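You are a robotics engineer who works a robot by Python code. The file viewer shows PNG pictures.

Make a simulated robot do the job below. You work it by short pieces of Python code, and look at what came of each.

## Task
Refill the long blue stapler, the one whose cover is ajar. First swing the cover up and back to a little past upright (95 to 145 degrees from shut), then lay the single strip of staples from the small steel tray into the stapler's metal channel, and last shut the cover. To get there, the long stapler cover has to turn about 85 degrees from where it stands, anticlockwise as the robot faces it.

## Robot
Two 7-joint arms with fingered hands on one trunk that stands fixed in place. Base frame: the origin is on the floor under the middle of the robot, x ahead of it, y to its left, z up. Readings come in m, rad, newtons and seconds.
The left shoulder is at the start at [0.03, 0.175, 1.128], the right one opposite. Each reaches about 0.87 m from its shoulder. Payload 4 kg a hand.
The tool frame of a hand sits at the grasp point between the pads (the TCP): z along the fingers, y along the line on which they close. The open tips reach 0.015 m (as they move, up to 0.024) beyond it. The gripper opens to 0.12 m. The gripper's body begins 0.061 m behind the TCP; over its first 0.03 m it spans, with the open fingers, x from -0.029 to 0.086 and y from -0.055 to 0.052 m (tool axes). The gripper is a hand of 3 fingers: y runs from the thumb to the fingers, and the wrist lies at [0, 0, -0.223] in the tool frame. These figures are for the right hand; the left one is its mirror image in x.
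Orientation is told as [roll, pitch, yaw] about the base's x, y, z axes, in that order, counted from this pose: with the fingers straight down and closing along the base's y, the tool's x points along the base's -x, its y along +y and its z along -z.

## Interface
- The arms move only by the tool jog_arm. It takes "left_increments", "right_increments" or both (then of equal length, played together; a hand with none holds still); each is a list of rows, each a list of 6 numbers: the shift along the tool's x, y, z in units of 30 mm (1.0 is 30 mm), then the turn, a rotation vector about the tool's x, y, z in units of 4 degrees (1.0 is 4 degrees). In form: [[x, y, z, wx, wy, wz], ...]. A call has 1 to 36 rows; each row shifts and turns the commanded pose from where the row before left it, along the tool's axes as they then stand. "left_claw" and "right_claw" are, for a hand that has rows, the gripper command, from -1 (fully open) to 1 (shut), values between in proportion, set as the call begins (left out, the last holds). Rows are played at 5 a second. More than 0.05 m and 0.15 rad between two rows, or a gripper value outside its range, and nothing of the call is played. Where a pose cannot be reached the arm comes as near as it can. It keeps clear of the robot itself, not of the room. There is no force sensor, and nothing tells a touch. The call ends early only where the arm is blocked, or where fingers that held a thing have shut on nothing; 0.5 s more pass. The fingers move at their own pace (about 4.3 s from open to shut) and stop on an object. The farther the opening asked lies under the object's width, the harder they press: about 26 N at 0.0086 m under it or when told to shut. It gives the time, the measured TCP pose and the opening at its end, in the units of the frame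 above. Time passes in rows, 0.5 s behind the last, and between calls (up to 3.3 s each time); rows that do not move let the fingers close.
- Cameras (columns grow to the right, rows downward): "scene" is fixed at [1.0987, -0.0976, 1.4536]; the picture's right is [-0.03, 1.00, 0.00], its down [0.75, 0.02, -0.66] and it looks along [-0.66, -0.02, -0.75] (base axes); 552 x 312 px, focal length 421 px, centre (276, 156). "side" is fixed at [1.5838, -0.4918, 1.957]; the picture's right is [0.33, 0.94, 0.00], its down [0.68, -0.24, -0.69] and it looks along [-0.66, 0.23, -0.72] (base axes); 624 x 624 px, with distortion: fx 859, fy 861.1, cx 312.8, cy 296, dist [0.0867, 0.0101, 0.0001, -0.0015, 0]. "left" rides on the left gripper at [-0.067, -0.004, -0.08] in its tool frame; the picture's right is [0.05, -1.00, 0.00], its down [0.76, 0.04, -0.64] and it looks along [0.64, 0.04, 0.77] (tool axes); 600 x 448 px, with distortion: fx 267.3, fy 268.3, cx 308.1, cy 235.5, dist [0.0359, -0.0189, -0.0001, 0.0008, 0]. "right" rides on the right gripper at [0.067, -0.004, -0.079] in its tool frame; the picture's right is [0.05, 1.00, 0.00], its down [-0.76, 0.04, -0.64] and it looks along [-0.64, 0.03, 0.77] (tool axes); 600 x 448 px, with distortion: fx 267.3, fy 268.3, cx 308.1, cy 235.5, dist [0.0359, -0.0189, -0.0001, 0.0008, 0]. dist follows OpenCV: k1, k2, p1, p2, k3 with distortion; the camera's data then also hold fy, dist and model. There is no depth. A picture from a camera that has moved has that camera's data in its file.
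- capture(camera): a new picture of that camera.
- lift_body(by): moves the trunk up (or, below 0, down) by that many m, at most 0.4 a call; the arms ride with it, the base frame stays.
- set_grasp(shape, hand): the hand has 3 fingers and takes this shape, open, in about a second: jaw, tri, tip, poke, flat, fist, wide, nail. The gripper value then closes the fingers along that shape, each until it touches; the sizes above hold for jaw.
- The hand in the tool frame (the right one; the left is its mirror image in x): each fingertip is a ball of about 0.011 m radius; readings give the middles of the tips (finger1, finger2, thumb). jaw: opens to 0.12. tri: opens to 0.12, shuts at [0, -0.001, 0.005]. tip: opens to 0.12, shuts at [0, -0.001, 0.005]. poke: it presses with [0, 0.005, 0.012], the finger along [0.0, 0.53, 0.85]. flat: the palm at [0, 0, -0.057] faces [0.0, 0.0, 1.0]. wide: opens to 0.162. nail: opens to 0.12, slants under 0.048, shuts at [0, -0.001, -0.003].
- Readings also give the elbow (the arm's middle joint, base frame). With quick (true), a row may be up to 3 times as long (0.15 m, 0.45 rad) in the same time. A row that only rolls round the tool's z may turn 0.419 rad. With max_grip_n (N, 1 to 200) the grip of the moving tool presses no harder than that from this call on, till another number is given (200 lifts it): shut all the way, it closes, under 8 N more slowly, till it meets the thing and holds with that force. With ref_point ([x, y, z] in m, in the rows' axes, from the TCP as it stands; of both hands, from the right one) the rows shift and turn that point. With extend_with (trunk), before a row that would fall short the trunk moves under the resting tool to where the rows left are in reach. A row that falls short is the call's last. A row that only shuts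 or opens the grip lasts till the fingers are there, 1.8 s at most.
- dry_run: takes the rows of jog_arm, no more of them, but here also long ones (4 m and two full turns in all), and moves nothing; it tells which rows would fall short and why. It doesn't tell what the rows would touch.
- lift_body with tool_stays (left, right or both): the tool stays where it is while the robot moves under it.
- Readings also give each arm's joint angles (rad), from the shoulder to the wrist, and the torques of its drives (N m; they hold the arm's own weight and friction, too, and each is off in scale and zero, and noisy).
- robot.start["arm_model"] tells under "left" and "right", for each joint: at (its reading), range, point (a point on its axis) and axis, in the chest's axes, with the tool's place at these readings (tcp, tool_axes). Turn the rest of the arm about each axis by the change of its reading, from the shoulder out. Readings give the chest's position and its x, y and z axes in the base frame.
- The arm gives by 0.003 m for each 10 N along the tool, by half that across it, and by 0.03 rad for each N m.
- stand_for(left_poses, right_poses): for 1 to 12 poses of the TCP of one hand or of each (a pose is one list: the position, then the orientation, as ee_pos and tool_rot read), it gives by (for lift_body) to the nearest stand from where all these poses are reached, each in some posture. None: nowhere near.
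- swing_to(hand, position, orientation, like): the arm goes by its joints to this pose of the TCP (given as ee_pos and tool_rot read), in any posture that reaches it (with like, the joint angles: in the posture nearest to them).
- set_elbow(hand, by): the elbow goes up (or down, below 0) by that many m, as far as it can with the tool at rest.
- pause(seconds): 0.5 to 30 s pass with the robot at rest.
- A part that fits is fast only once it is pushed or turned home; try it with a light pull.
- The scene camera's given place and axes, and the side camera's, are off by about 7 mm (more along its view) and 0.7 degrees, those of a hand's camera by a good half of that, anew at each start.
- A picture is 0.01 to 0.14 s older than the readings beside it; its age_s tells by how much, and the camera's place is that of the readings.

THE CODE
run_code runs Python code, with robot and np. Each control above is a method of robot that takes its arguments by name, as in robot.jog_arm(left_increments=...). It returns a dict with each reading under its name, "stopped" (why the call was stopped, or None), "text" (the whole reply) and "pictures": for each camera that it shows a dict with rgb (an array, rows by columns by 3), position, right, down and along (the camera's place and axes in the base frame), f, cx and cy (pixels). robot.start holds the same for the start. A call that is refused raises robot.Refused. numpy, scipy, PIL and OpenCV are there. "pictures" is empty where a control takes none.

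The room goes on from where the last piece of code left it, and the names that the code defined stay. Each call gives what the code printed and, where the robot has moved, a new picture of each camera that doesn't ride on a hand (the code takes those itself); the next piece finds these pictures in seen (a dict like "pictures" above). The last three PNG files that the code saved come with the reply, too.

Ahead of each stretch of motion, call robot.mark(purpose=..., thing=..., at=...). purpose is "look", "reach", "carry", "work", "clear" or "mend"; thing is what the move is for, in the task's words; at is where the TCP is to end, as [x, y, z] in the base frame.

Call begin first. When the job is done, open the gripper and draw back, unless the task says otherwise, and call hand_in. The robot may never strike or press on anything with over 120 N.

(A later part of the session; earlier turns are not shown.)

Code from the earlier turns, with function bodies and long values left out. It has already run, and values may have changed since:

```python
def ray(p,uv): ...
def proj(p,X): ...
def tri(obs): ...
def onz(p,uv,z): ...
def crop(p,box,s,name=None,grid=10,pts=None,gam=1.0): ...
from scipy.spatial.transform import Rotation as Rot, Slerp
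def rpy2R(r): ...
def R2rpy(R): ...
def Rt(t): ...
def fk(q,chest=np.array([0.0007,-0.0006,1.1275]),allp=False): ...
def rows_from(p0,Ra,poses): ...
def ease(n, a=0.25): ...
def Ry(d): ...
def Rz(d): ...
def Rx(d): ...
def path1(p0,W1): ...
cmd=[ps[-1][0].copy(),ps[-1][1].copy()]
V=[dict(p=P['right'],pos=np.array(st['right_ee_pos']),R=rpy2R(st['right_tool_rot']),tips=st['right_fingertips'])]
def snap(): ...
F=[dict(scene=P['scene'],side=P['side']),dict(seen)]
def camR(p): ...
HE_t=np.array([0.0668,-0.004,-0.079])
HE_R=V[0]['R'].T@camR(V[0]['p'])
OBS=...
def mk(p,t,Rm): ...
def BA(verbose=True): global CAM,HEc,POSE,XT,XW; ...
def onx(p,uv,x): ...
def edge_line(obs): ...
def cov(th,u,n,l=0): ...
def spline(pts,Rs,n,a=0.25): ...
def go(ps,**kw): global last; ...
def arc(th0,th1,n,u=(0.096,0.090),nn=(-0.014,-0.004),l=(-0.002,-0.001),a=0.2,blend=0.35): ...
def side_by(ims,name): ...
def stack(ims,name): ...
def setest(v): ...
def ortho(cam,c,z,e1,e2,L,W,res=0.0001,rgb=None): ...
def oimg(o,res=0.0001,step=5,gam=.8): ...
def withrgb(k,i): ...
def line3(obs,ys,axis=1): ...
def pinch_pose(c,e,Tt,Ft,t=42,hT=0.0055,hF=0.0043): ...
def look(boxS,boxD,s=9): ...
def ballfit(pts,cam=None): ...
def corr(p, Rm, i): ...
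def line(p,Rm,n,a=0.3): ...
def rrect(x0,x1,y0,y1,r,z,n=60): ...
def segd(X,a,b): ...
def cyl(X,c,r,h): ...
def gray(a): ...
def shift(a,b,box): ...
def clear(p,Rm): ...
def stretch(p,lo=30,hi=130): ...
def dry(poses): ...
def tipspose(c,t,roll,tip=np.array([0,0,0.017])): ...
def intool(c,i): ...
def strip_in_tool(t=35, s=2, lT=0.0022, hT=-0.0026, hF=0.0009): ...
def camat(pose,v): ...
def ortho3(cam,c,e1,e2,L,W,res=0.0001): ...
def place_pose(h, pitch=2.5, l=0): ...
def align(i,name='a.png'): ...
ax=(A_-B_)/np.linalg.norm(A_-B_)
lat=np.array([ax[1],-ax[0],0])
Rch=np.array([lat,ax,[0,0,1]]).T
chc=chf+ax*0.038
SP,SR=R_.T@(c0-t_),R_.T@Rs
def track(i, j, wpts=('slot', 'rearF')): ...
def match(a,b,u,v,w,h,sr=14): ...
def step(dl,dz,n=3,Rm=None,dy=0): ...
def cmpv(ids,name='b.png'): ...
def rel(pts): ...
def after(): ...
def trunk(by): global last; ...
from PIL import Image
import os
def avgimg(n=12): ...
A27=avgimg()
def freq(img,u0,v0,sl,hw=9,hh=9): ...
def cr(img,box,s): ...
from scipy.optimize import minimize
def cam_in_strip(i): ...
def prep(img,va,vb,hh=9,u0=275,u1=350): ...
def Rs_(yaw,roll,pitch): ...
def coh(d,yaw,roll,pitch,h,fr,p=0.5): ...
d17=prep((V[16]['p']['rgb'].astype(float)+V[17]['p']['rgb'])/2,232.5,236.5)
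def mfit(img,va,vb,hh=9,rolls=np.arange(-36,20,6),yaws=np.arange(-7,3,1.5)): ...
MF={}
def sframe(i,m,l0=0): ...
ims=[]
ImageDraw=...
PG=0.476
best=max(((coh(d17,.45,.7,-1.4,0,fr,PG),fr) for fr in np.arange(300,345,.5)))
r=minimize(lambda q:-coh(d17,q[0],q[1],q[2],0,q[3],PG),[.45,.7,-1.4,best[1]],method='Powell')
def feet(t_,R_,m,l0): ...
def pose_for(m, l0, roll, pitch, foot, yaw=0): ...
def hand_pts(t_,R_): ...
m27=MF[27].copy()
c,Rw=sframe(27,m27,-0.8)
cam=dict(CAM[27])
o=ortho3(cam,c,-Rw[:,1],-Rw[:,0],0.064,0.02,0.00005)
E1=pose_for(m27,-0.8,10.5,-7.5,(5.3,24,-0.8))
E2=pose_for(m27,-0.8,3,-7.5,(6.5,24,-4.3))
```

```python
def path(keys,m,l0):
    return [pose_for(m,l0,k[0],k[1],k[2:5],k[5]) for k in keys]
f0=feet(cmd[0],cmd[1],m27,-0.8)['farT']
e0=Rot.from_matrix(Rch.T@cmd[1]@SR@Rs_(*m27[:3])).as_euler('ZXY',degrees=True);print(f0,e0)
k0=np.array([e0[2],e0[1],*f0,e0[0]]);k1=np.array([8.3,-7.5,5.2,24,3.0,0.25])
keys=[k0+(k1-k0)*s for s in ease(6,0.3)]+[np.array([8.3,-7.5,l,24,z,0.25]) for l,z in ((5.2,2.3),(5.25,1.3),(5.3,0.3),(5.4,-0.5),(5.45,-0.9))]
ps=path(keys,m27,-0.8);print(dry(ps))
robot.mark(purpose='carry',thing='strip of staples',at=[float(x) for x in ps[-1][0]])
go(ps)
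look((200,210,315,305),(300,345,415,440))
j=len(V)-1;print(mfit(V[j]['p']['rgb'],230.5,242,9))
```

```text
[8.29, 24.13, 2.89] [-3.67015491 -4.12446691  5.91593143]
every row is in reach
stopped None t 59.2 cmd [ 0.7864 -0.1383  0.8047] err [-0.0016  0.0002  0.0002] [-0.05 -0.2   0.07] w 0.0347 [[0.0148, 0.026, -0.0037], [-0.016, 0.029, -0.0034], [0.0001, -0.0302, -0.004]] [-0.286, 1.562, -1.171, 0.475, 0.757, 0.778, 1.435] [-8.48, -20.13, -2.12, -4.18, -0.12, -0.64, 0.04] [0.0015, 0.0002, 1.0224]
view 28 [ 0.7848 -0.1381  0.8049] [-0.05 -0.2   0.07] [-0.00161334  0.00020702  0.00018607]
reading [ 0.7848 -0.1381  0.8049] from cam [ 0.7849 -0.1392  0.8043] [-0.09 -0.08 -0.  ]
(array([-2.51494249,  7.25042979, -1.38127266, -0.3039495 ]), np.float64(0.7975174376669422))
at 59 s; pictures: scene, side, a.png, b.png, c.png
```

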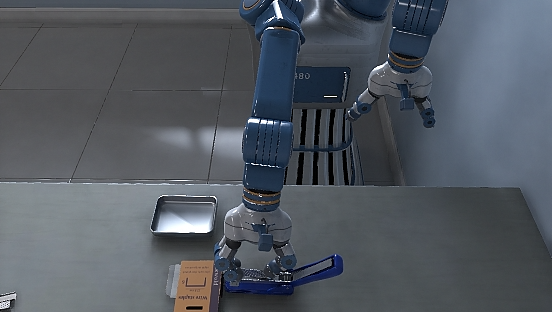

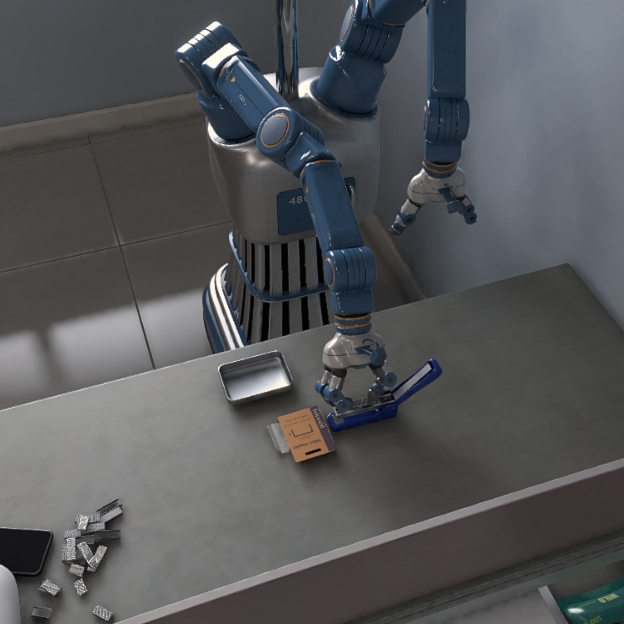

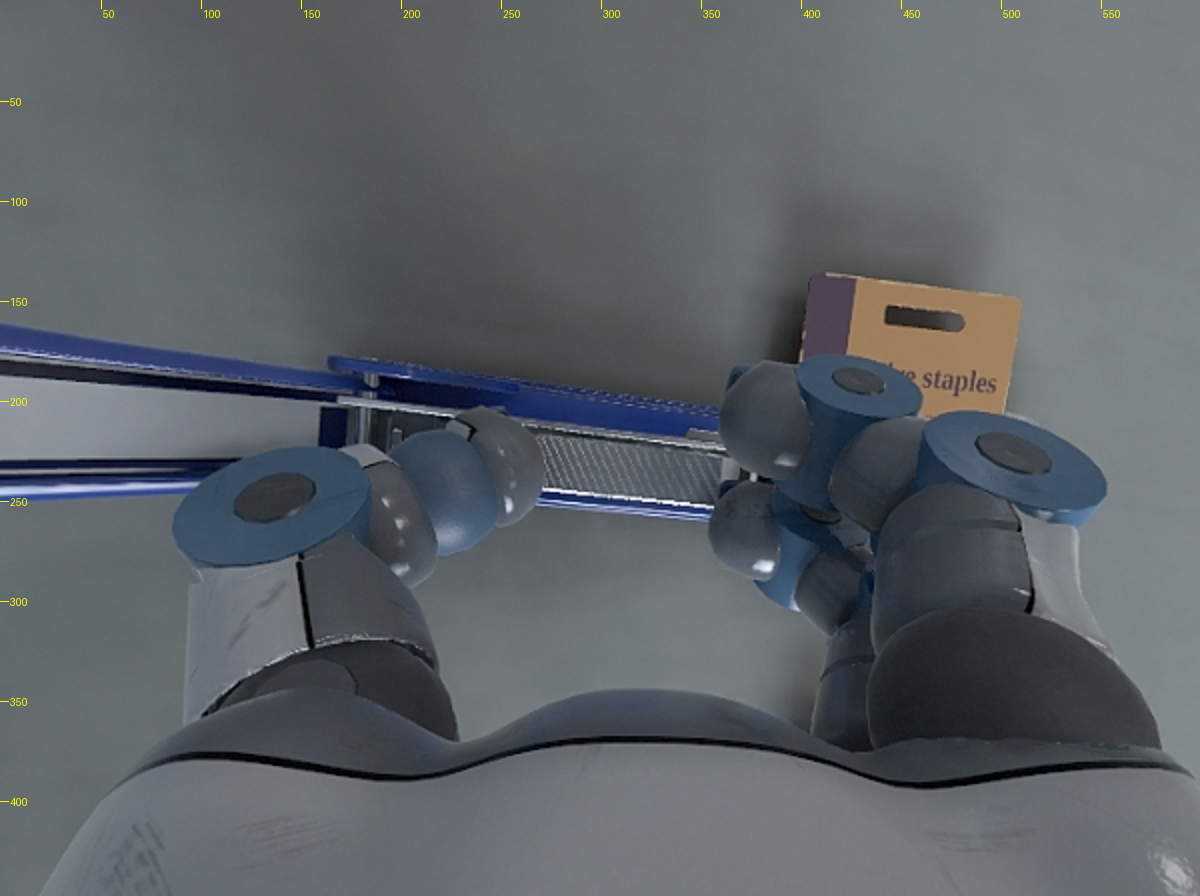

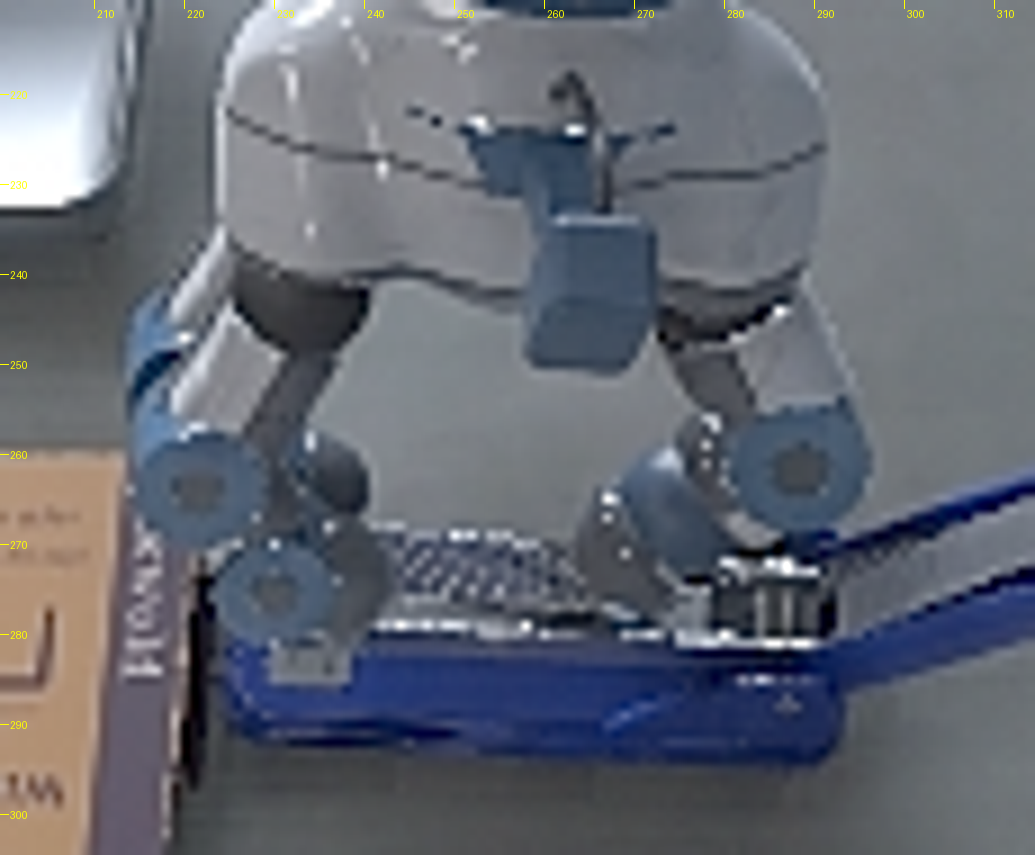

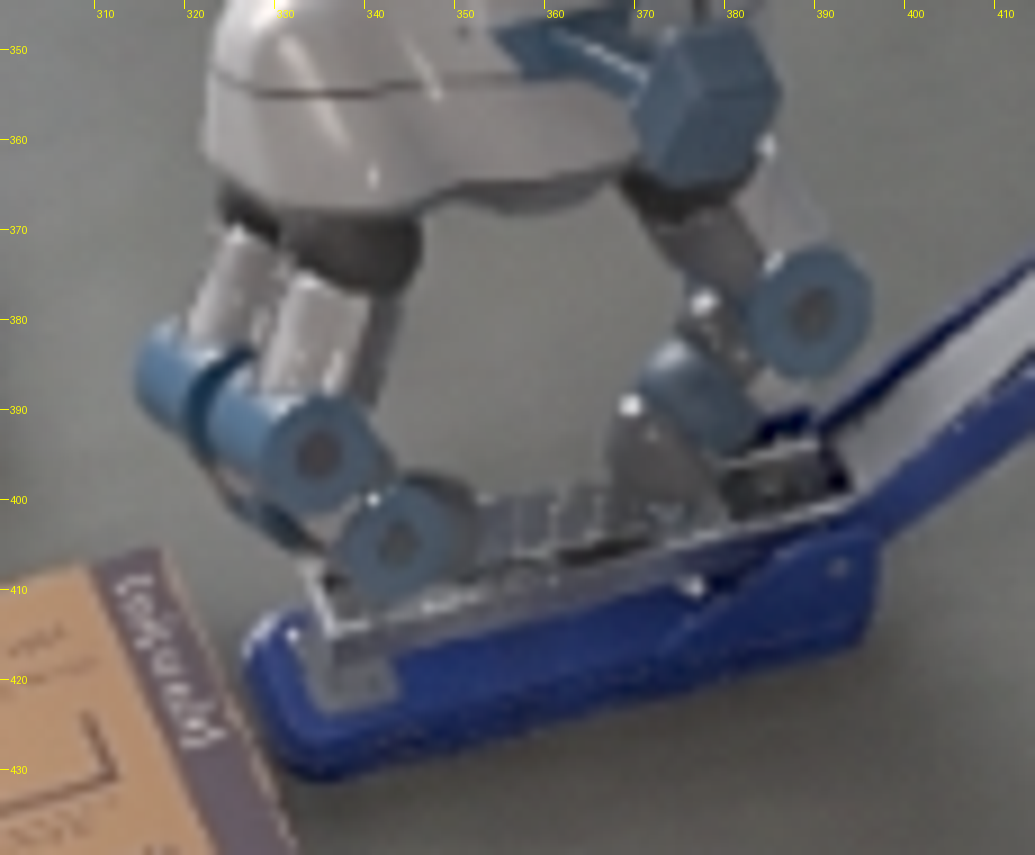

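```python
def cam_from(t,Rm,p):
    Ht=HE_t+HEc[:3]*1e-3;HR=Rot.from_rotvec(np.radians(HEc[3:])).as_matrix()@HE_R
    return mk(p,t+Rm@Ht,Rm@HR)
def track(j,img):
    v=V[j];cam=dict(cam_from(*v['est'],v['p']));cam['rgb']=img
    for k,(w,h) in (('slot',(90,36)),('rearF',(20,10))):
        X=XW[k];a=ortho3(CAM[27],X,-ax,-lat,0.06,0.04,0.0002);b=ortho3(cam,X,-ax,-lat,0.06,0.04,0.0002)
        d,cc=match(a,b,150,100,w,h,20);Xs=X-ax*d[0]*2e-4-lat*d[1]*2e-4
        OBS[k][j]=tuple(proj(cam,Xs)[0]+np.array(OBS[k][27])-proj(CAM[27],X)[0]);print(k,d*.2,cc)
L0={27:-0.8}
def after2(j):
    A=avgimg(8);img=A.round().astype('uint8');V[j]['avg']=img
    track(j,img);BA(False)
    m,c=mfit(A,230.5,241,9,rolls=np.arange(-24,30,6));cam=dict(CAM[j]);cam['rgb']=img
    cc,Rw=sframe(j,m,0);o=ortho3(cam,cc,-Rw[:,1],-Rw[:,0],0.064,0.02,0.00005);y=(200-np.arange(400))*.05;pk=[]
    for x0,x1 in ((-14,-6),(-6,2),(2,10),(10,18)):
        pr=o[:,640+x0*20:640+x1*20,0].astype(float).mean(1);m2=(y<-5)&(y>-7.3);pk.append(y[m2][pr[m2].argmax()]+6.1)
    l0=float(np.median(pk));MF[j]=m;L0[j]=l0;print('in hand',m.round(2),round(c,2),np.round(pk,2))
    print('ypr',Rot.from_matrix(Rch.T@Rw).as_euler('ZXY',degrees=True).round(2),feet(*POSE[j],m,l0));print('cmd',feet(*cmd,m,l0));print(hand_pts(*POSE[j]),'cam',(Rch.T@(cam['position']-chc)*1e3).round(1))
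    cc,Rw=sframe(j,m,l0);ims=[]
    for o in (ortho3(cam,cc,-Rw[:,1],-Rw[:,0],0.08,0.024,0.00005),ortho3(cam,chc,-ax,-lat,0.08,0.024,0.00005)):
        im=Image.fromarray((255*(o/255.)**.7).astype('uint8'));dr=ImageDraw.Draw(im)
        for k in range(-11,12):
            for x in (0,400,800,1200):dr.line([x,240-k*20,x+10,240-k*20],fill='yellow');dr.text((x+12,235-k*20),str(k),fill='yellow')
        ims.append(im)
    y=(240-np.arange(480))*.05;m1=(y>6.6)&(y<9)
    print('far wall peak',[y[m1][o[:,800+a*20:800+b*20,0].astype(float).mean(1)[m1].argmax()].round(2) for a,b in((-16,-4),(-4,8),(8,20))])
    stack(ims,'a.png')
    side_by([crop(F[i]['side'],(340,388,384,420),12,gam=.7,grid=5) for i in (17,j-1,j)],'t1.png')
    side_by([crop(F[i]['scene'],(232,260,276,292),12,gam=.7,grid=5) for i in (17,j-1,j)],'t2.png')
    stack([Image.open('t1.png'),Image.open('t2.png')],'c.png');os.remove('t1.png');os.remove('t2.png')
    for cam_,uv in (('scene',(325,267)),('side',(425,375))):print('cover shift',cam_,match(F[27][cam_]['rgb'],F[j][cam_]['rgb'],*uv,18,14,8))
after2(28)
```

```text
slot [-0.028  0.446] 0.988
rearF [-0.604  1.004] 0.914
in hand [-2.49  7.16 -1.47 -0.32] 0.8 [-0.25 -0.3  -0.3  -0.3 ]
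ypr [ 1.39 -7.36  9.28] {'farT': [4.38, 23.83, -0.98], 'nearT': [-8.25, 23.79, 1.07], 'farF': [5.59, -25.74, 5.43], 'nearF': [-7.05, -25.78, 7.48]}
cmd {'farT': [5.31, 24.11, -1.0], 'nearT': [-7.31, 24.07, 1.1], 'farF': [6.54, -25.47, 5.35], 'nearF': [-6.09, -25.51, 7.45]}
{'nail2': [-8.3, -26.1, 7.1], 'ball2': [-9.7, -31.7, 19.7], 'nailT': [-0.1, 24.8, 4.1], 'ballT': [-1.8, 29.2, 18.7]} cam [ 13.4  25.7 130.6]
far wall peak [np.float64(7.05), np.float64(7.2), np.float64(7.1)]
cover shift scene (array([ 0.01, -0.02]), 0.996)
cover shift side (array([ 0.02, -0.01]), 0.999)
at 59 s; pictures: a.png, c.png
```

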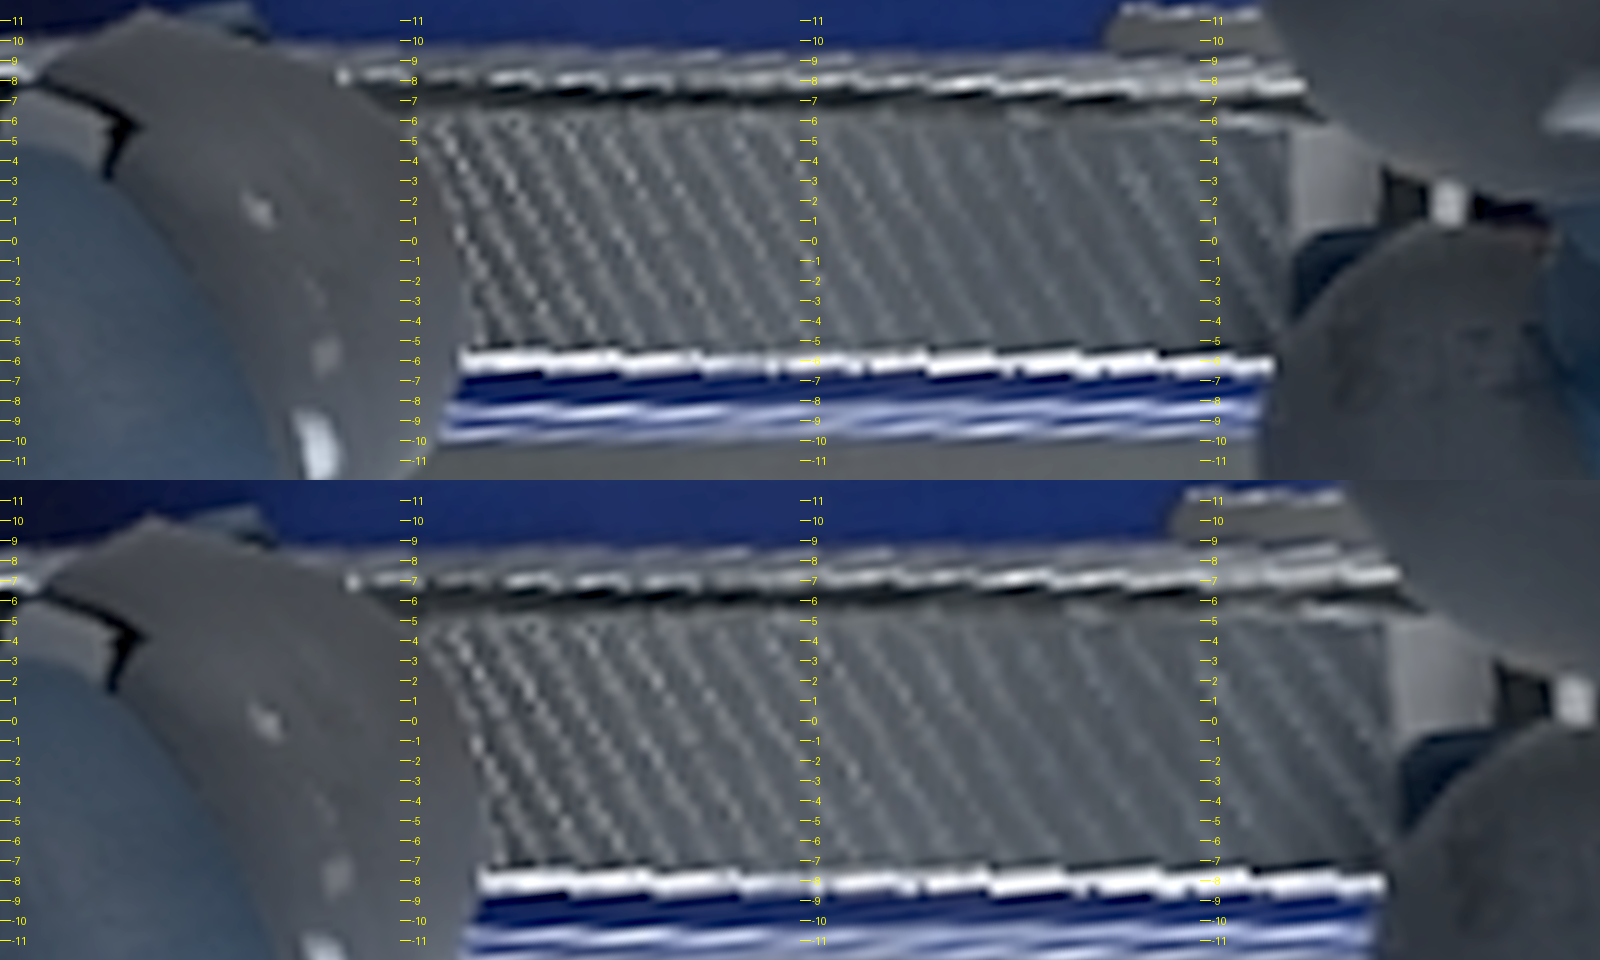

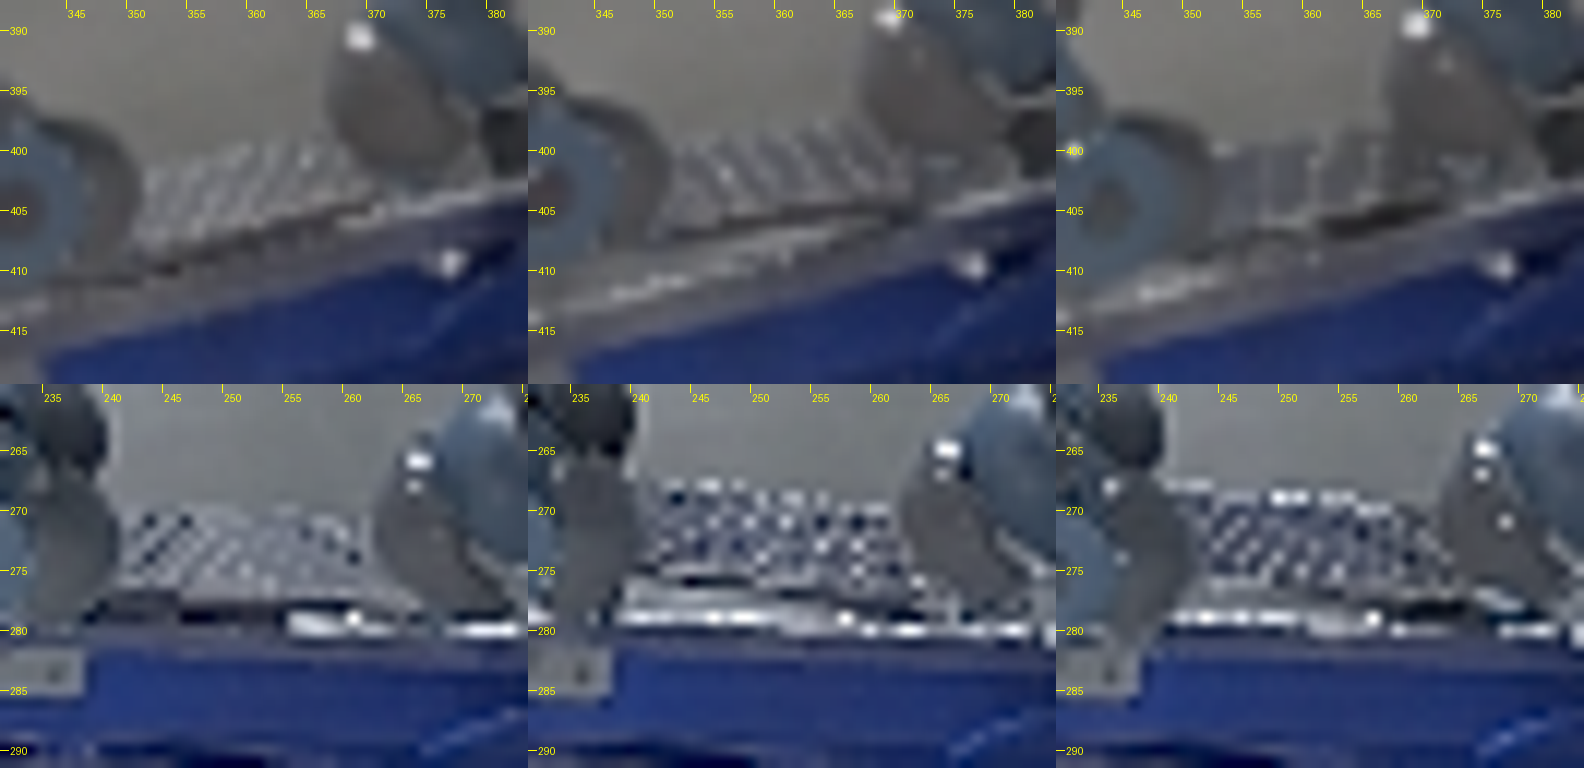

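```python
m28,l28=MF[28],L0[28]
def key_now(m,l0):
    f0=feet(cmd[0],cmd[1],m,l0)['farT'];e0=Rot.from_matrix(Rch.T@cmd[1]@SR@Rs_(*m[:3])).as_euler('ZXY',degrees=True)
    return np.array([e0[2],e0[1],*f0,e0[0]])
k0=key_now(m28,l28);print(k0)
keys=[[k0[0],k0[1],5.8,24,-0.9,1.0],[k0[0],k0[1],6.5,24,-0.85,0.55],[k0[0],k0[1],6.9,24,-0.85,0.3],[8.4,k0[1],6.98,24,-0.85,0.3],[6.4,k0[1],7.15,24,-0.95,0.3],[5.2,k0[1],7.25,24,-1.1,0.3]]
ps=path(keys,m28,l28);print(dry(ps))
robot.mark(purpose='carry',thing='strip of staples',at=[float(x) for x in ps[-1][0]])
go(ps)
look((200,210,315,305),(300,345,415,440));after2(len(V)-1)
```

```text
[ 9.50038579 -7.29405168  5.31       24.11       -1.          1.41278873]
every row is in reach
stopped None t 60.6 cmd [ 0.7865 -0.1384  0.8044] err [-0.0002 -0.0007 -0.    ] [-0.23  0.02 -0.2 ] w 0.0348 [[0.0148, 0.026, -0.0037], [-0.016, 0.029, -0.0034], [0.0001, -0.0302, -0.004]] [-0.367, 1.531, -1.134, 0.674, 0.787, 0.611, 1.367] [-7.77, -19.21, -2.34, -4.88, -0.11, -0.81, 0.06] [0.0015, 0.0003, 1.0224]
view 29 [ 0.7863 -0.1391  0.8044] [-0.23  0.02 -0.2 ] [-2.22048841e-04 -6.78430213e-04 -1.65216162e-05]
reading [ 0.7863 -0.1391  0.8044] from cam [ 0.7862 -0.1403  0.8042] [-0.16  0.01 -0.05]
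slot [ 0.734 -0.244] 0.985
rearF [ 0.178 -0.222] 0.886
in hand [-3.32 12.78 -0.38 -0.73] 0.79 [-0.55 -0.6  -0.65 -0.65]
ypr [-0.68 -6.39 10.76] {'farT': [6.32, 23.4, -1.62], 'nearT': [-6.26, 23.82, 0.75], 'farF': [5.73, -26.28, 3.94], 'nearF': [-6.84, -25.87, 6.32]}
cmd {'farT': [6.63, 24.03, -1.48], 'nearT': [-5.95, 24.39, 0.9], 'farF': [6.19, -25.68, 3.9], 'nearF': [-6.38, -25.32, 6.28]}
{'nail2': [-6.9, -26.4, 5.9], 'ball2': [-9.3, -31.9, 18.4], 'nailT': [2.2, 24.4, 3.5], 'ballT': [-0.5, 28.8, 17.9]} cam [  6.8  25.5 130.6]
far wall peak [np.float64(8.05), np.float64(7.15), np.float64(7.35)]
cover shift scene (array([0.13, 0.04]), 0.971)
cover shift side (array([0.07, 0.05]), 0.993)
at 61 s; pictures: scene, side, b.png, a.png, c.png
```

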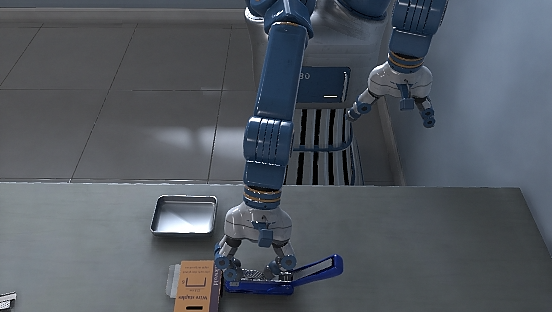

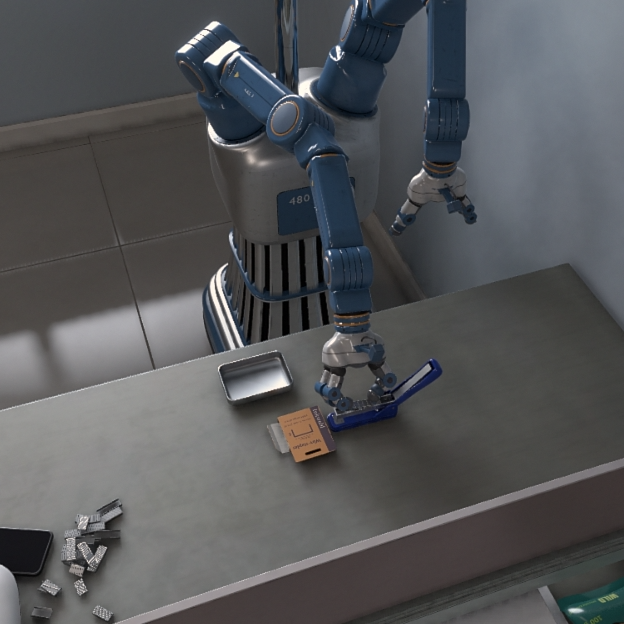

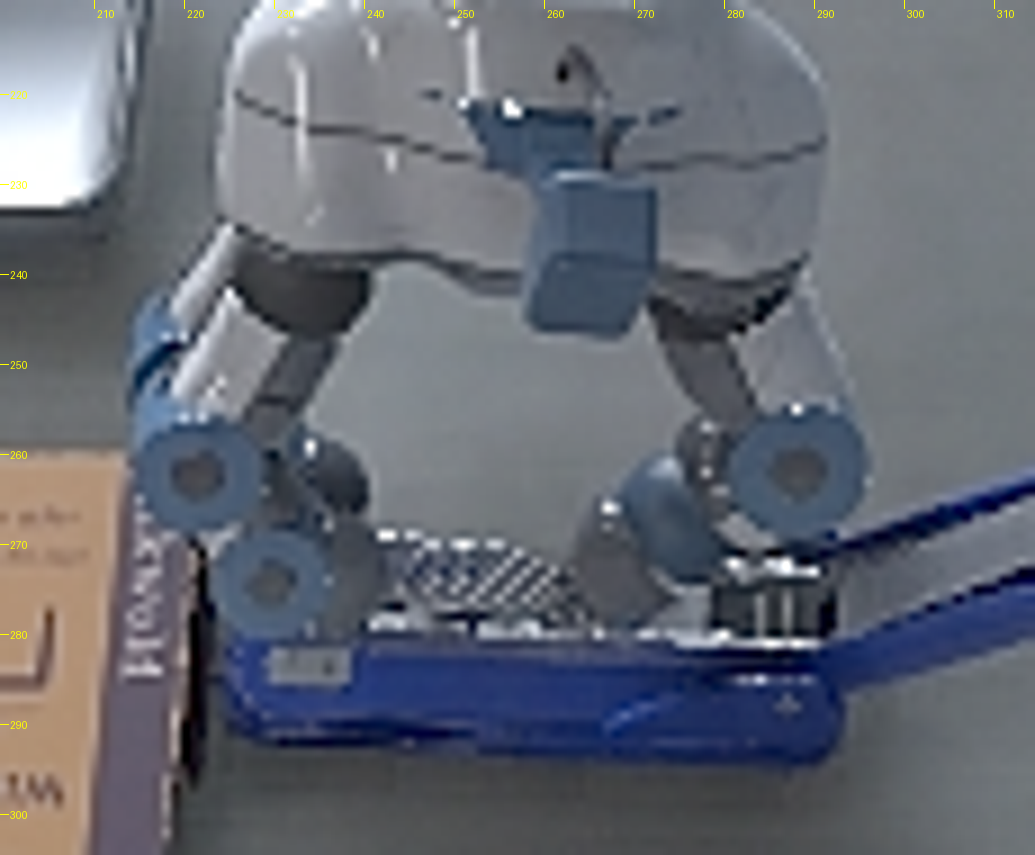

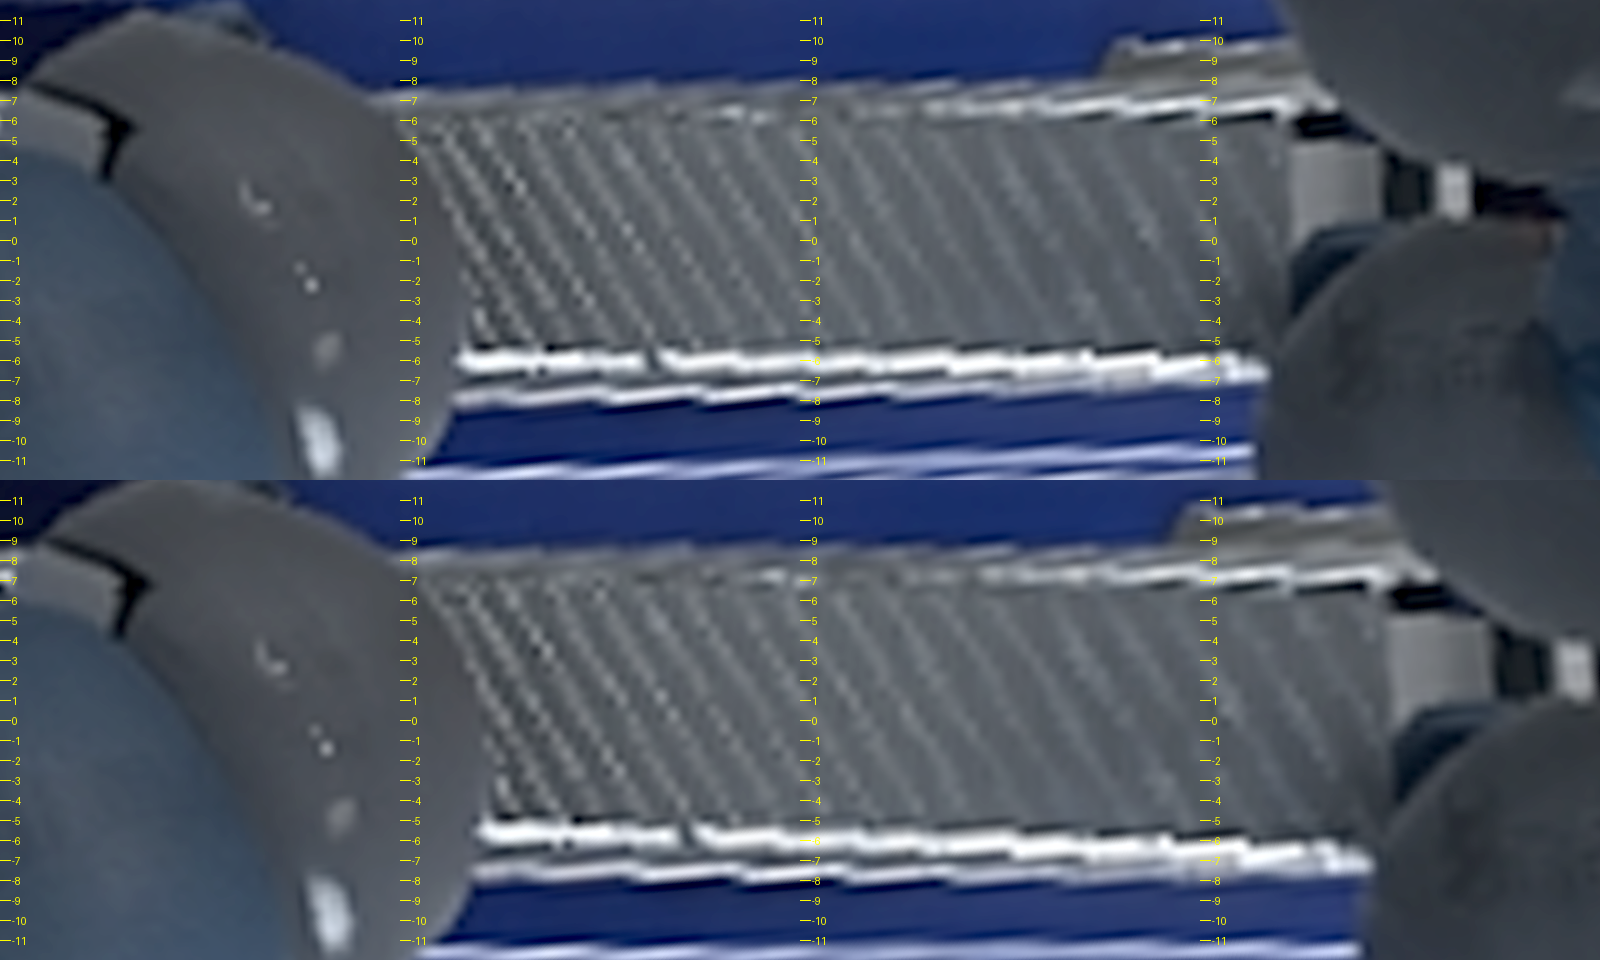

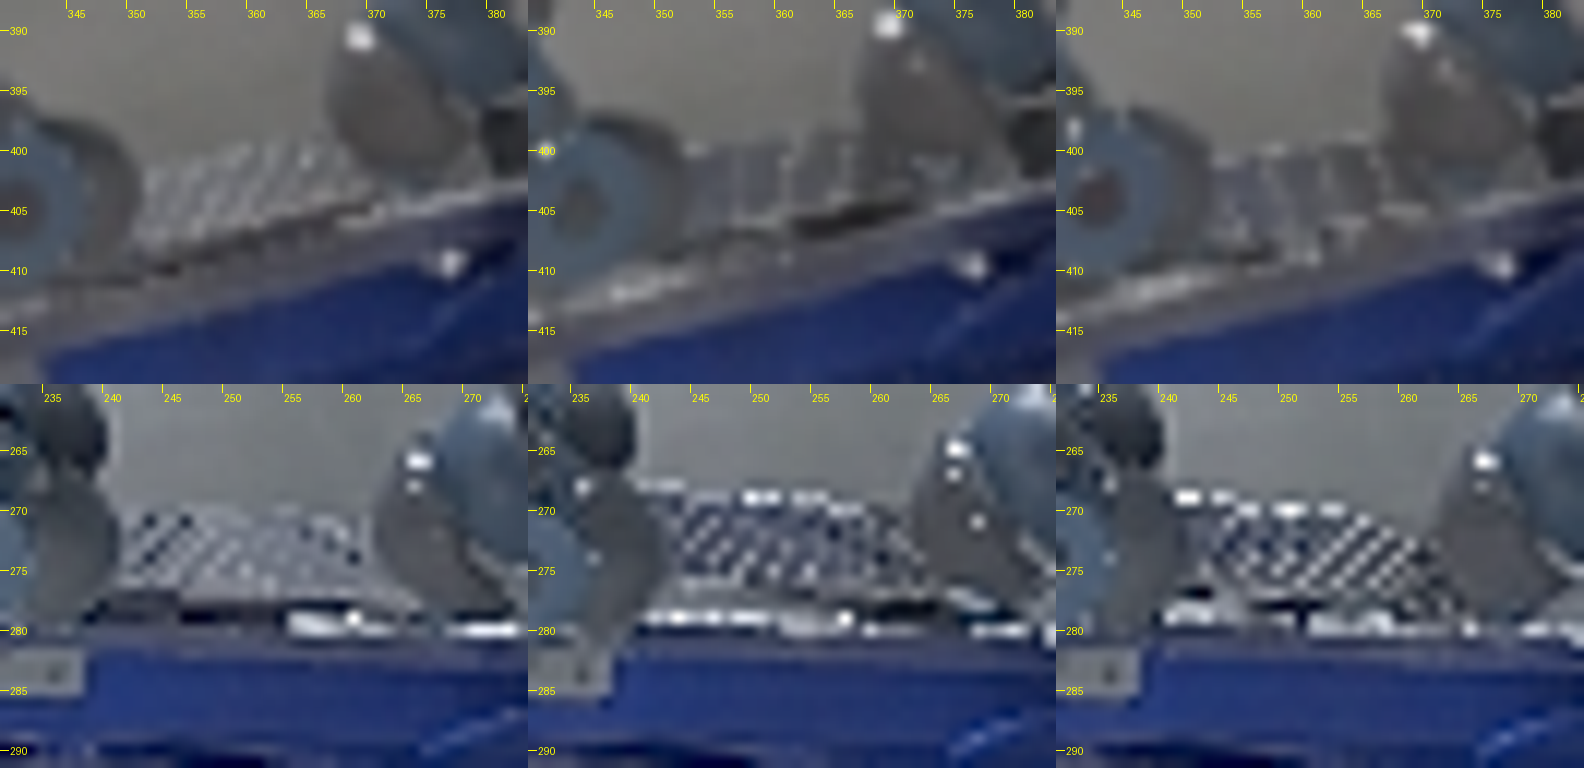

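```python
def avgcam(c,n=10):return np.mean([robot.capture(camera=c)['pictures'][c]['rgb'].astype(float) for _ in range(n)],0)
def up(a,s):return Image.fromarray(np.clip(a,0,255).astype('uint8')).resize((a.shape[1]*s,a.shape[0]*s),Image.NEAREST)
ims=[]
for c,b in (('scene',(215,248,350,300)),('side',(315,352,450,436))):
    a=avgcam(c)[b[1]:b[3],b[0]:b[2]];o=F[28][c]['rgb'][b[1]:b[3],b[0]:b[2]].astype(float)
    side_by([up(255*(o/255)**.7,4),up(255*(a/255)**.7,4),up(128+3*(a-o),4)],'t1.png');ims.append(Image.open('t1.png').copy())
os.remove('t1.png');stack(ims,'a.png')
for i in (17,26,27,28,29):
    print(i,[match(F[16][c]['rgb'],F[i][c]['rgb'],*uv,w,h,6) for c,uv,w,h in (('scene',(232,290),10,4),('scene',(286,291),10,5),('side',(336,426),10,6),('side',(390,411),9,8),('scene',(325,267),18,14))])
stack([crop(dict(V[i]['p'],rgb=V[i]['avg']),(150,165,400,275),6,gam=.7,grid=10) for i in (28,29)],'b.png')
```

```text
17 [(array([0.02, 0.01]), 0.99), (array([-0.04,  0.01]), 0.994), (array([ 0.02, -0.  ]), 0.998), (array([-0.02,  0.  ]), 0.995), (array([-0.  , -0.01]), 0.999)]
26 [(array([-0.12,  0.35]), 0.519), (array([-0.21,  0.27]), 0.88), (array([0.14, 0.14]), 0.984), (array([-0.02,  0.51]), 0.932), (array([0.38, 1.22]), 0.93)]
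27 [(array([-0.17,  0.36]), 0.502), (array([-0.2 ,  0.18]), 0.962), (array([0.13, 0.2 ]), 0.99), (array([-0.01,  0.13]), 0.973), (array([0.73, 0.18]), 0.96)]
28 [(array([-0.22,  0.39]), 0.523), (array([-0.1 ,  0.17]), 0.962), (array([0.12, 0.21]), 0.991), (array([-0.02,  0.13]), 0.972), (array([0.75, 0.17]), 0.961)]
29 [(array([-0.06,  0.3 ]), 0.473), (array([-0.15,  0.19]), 0.962), (array([0.14, 0.17]), 0.991), (array([-0.11,  0.17]), 0.942), (array([0.84, 0.27]), 0.948)]
at 61 s; pictures: a.png, b.png
```

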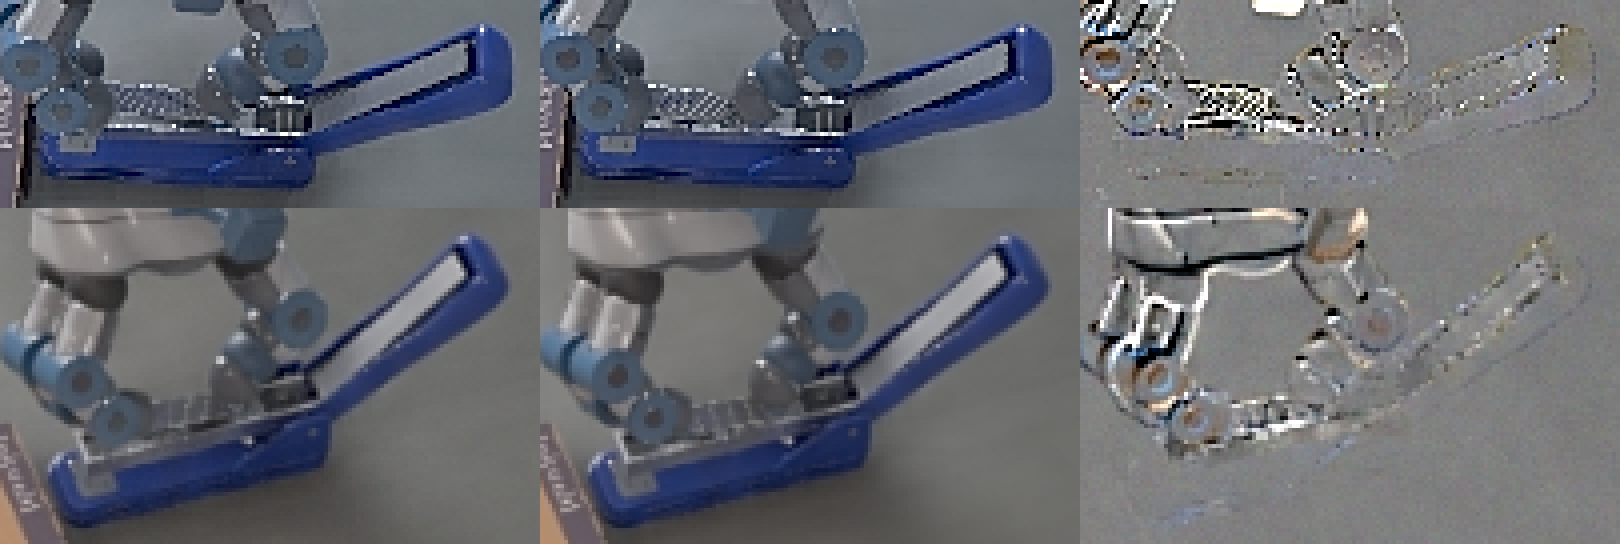

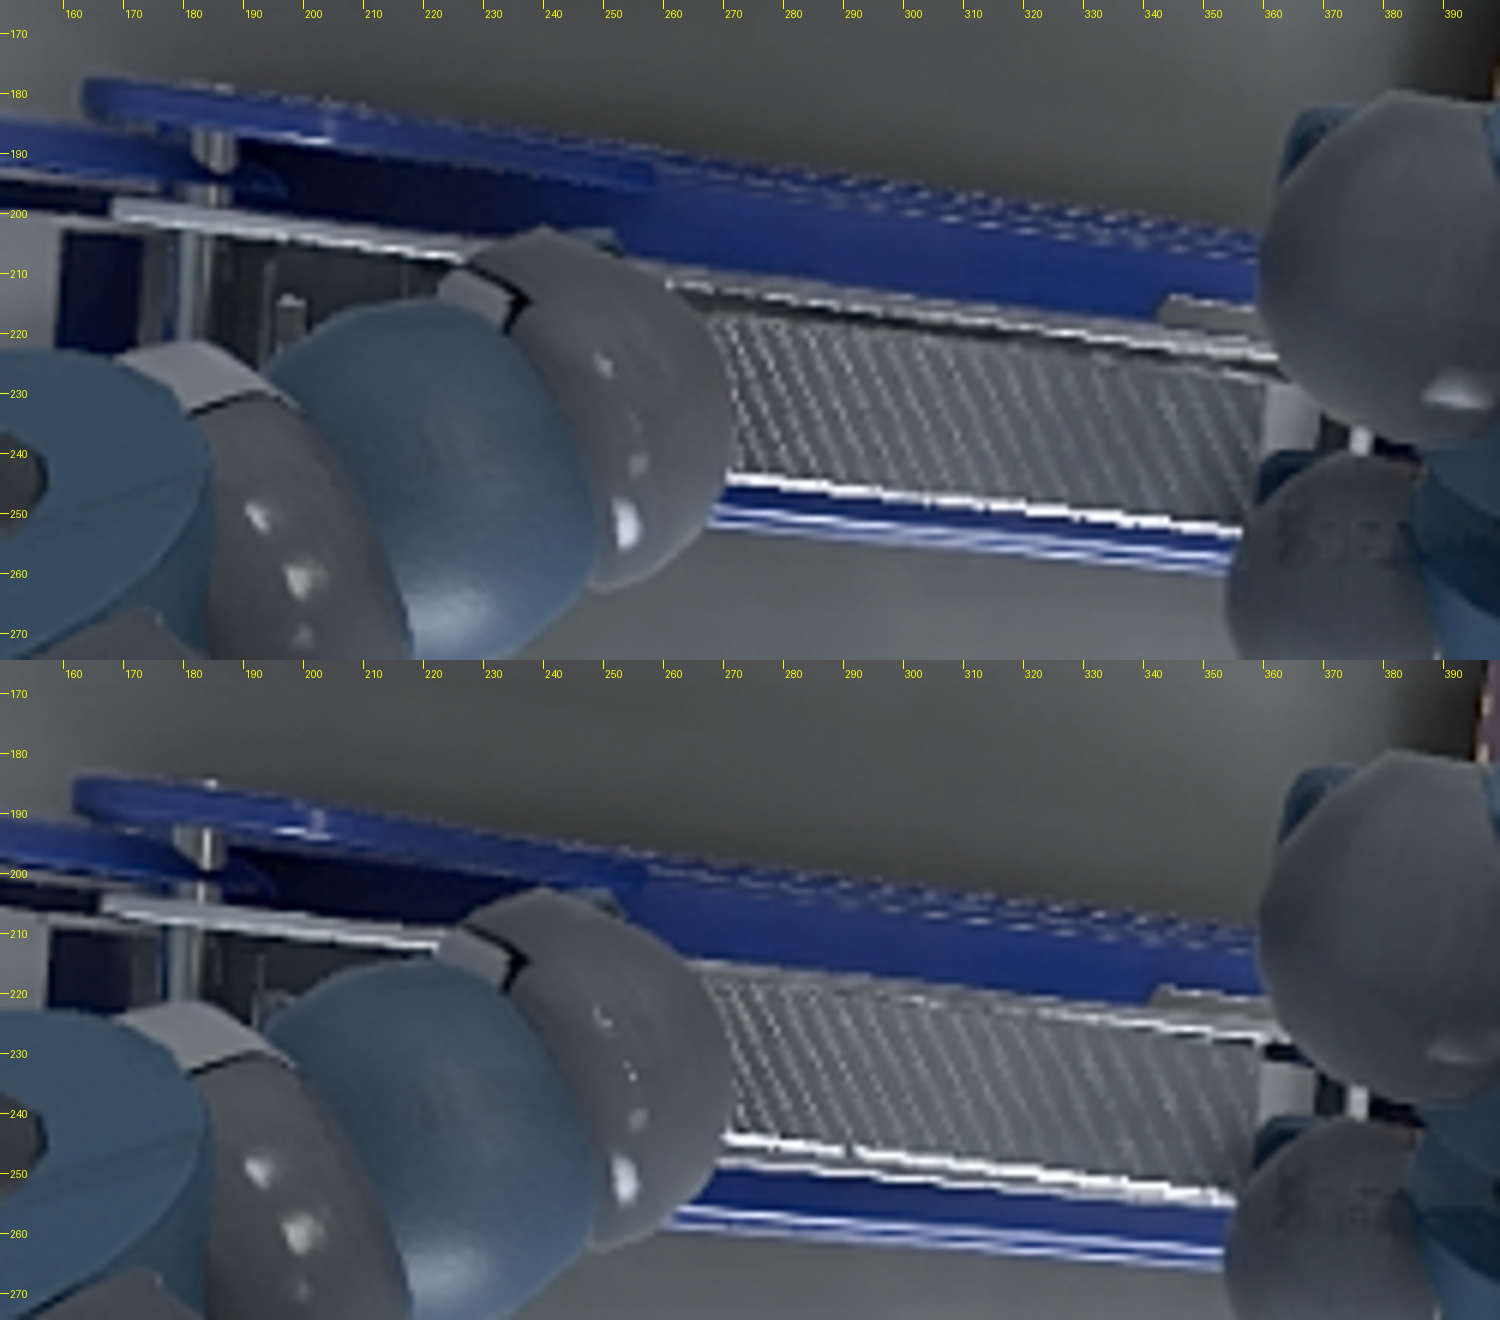

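```python
ims=[]
for i in (19,20,25):
    c,Rw=sframe(i,MF[i],0);cam=CAM[i]
    o=ortho3(cam,c,-Rw[:,1],-Rw[:,0],0.064,0.022,0.00005)
    im=Image.fromarray((255*(o/255.)**.7).astype('uint8'));dr=ImageDraw.Draw(im)
    for k in range(-10,11):
        for x in (0,400,800,1200):dr.line([x,220-k*20,x+10,220-k*20],fill='yellow');dr.text((x+12,215-k*20),str(k),fill='yellow')
    ims.append(im);cc=Rw.T@(cam['position']-c)*1e3;print(i,'cam',cc.round(1),'far foot appears at',(6.4+(cc[0]-6.4)*6/(cc[2]+6)).round(2))
    for x0,x1 in ((-14,-6),(-6,2),(2,10),(10,18)):
        pr=o[:,640+x0*20:640+x1*20,0].astype(float).mean(1);g=np.gradient(pr);y=(220-np.arange(440))*.05
        m1=(y>4.5)&(y<7);m2=(y<-5)&(y>-7.2)
        print(i,x0,'far top edge',y[m1][g[m1].argmax()].round(2),'near edge',y[m2][g[m2].argmin()].round(2))
stack(ims,'a.png')
# wall profiles in the empty channel
for i in (3,4,5,15,16,29):
    cam=CAM[i];print(i,(Rch.T@(cam['position']-chc)*1e3).round(1))
cam=dict(CAM[29],rgb=V[29]['avg'])
ims=[]
for cam in (CAM[4],cam):
    o=ortho3(cam,chc+[0,0,0.0008],-ax,-lat,0.14,0.024,0.0001);im=Image.fromarray((255*(o/255.)**.7).astype('uint8')).resize((1400,720));dr=ImageDraw.Draw(im)
    for k in range(-11,12):
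        for x in (0,400,800,1200):dr.line([x,360-k*30,x+10,360-k*30],fill='yellow');dr.text((x+12,355-k*30),str(k),fill='yellow')
    ims.append(im)
stack(ims,'b.png')
```

```text
19 cam [ 35.9   7.4 118.9] far foot appears at 7.82
19 -14 far top edge 6.0 near edge -6.6
19 -6 far top edge 6.05 near edge -6.5
19 2 far top edge 6.05 near edge -6.4
19 10 far top edge 6.15 near edge -6.35
20 cam [ 58.1   6.2 109.3] far foot appears at 9.09
20 -14 far top edge 5.45 near edge -6.0
20 -6 far top edge 5.5 near edge -6.05
20 2 far top edge 5.65 near edge -6.1
20 10 far top edge 5.55 near edge -6.0
25 cam [ 54.    6.6 111.4] far foot appears at 8.83
25 -14 far top edge 5.5 near edge -5.95
25 -6 far top edge 5.6 near edge -5.95
25 2 far top edge 5.7 near edge -6.0
25 10 far top edge 5.55 near edge -6.1
3 [-22.9 -42.1 185.5]
4 [-23.9  37.6 177.8]
5 [-138.5 -120.4  127.2]
15 [-116.3 -134.8  117.4]
16 [ 10.   15.6 136.5]
29 [  6.8  25.5 130.6]
at 61 s; pictures: a.png, b.png
```

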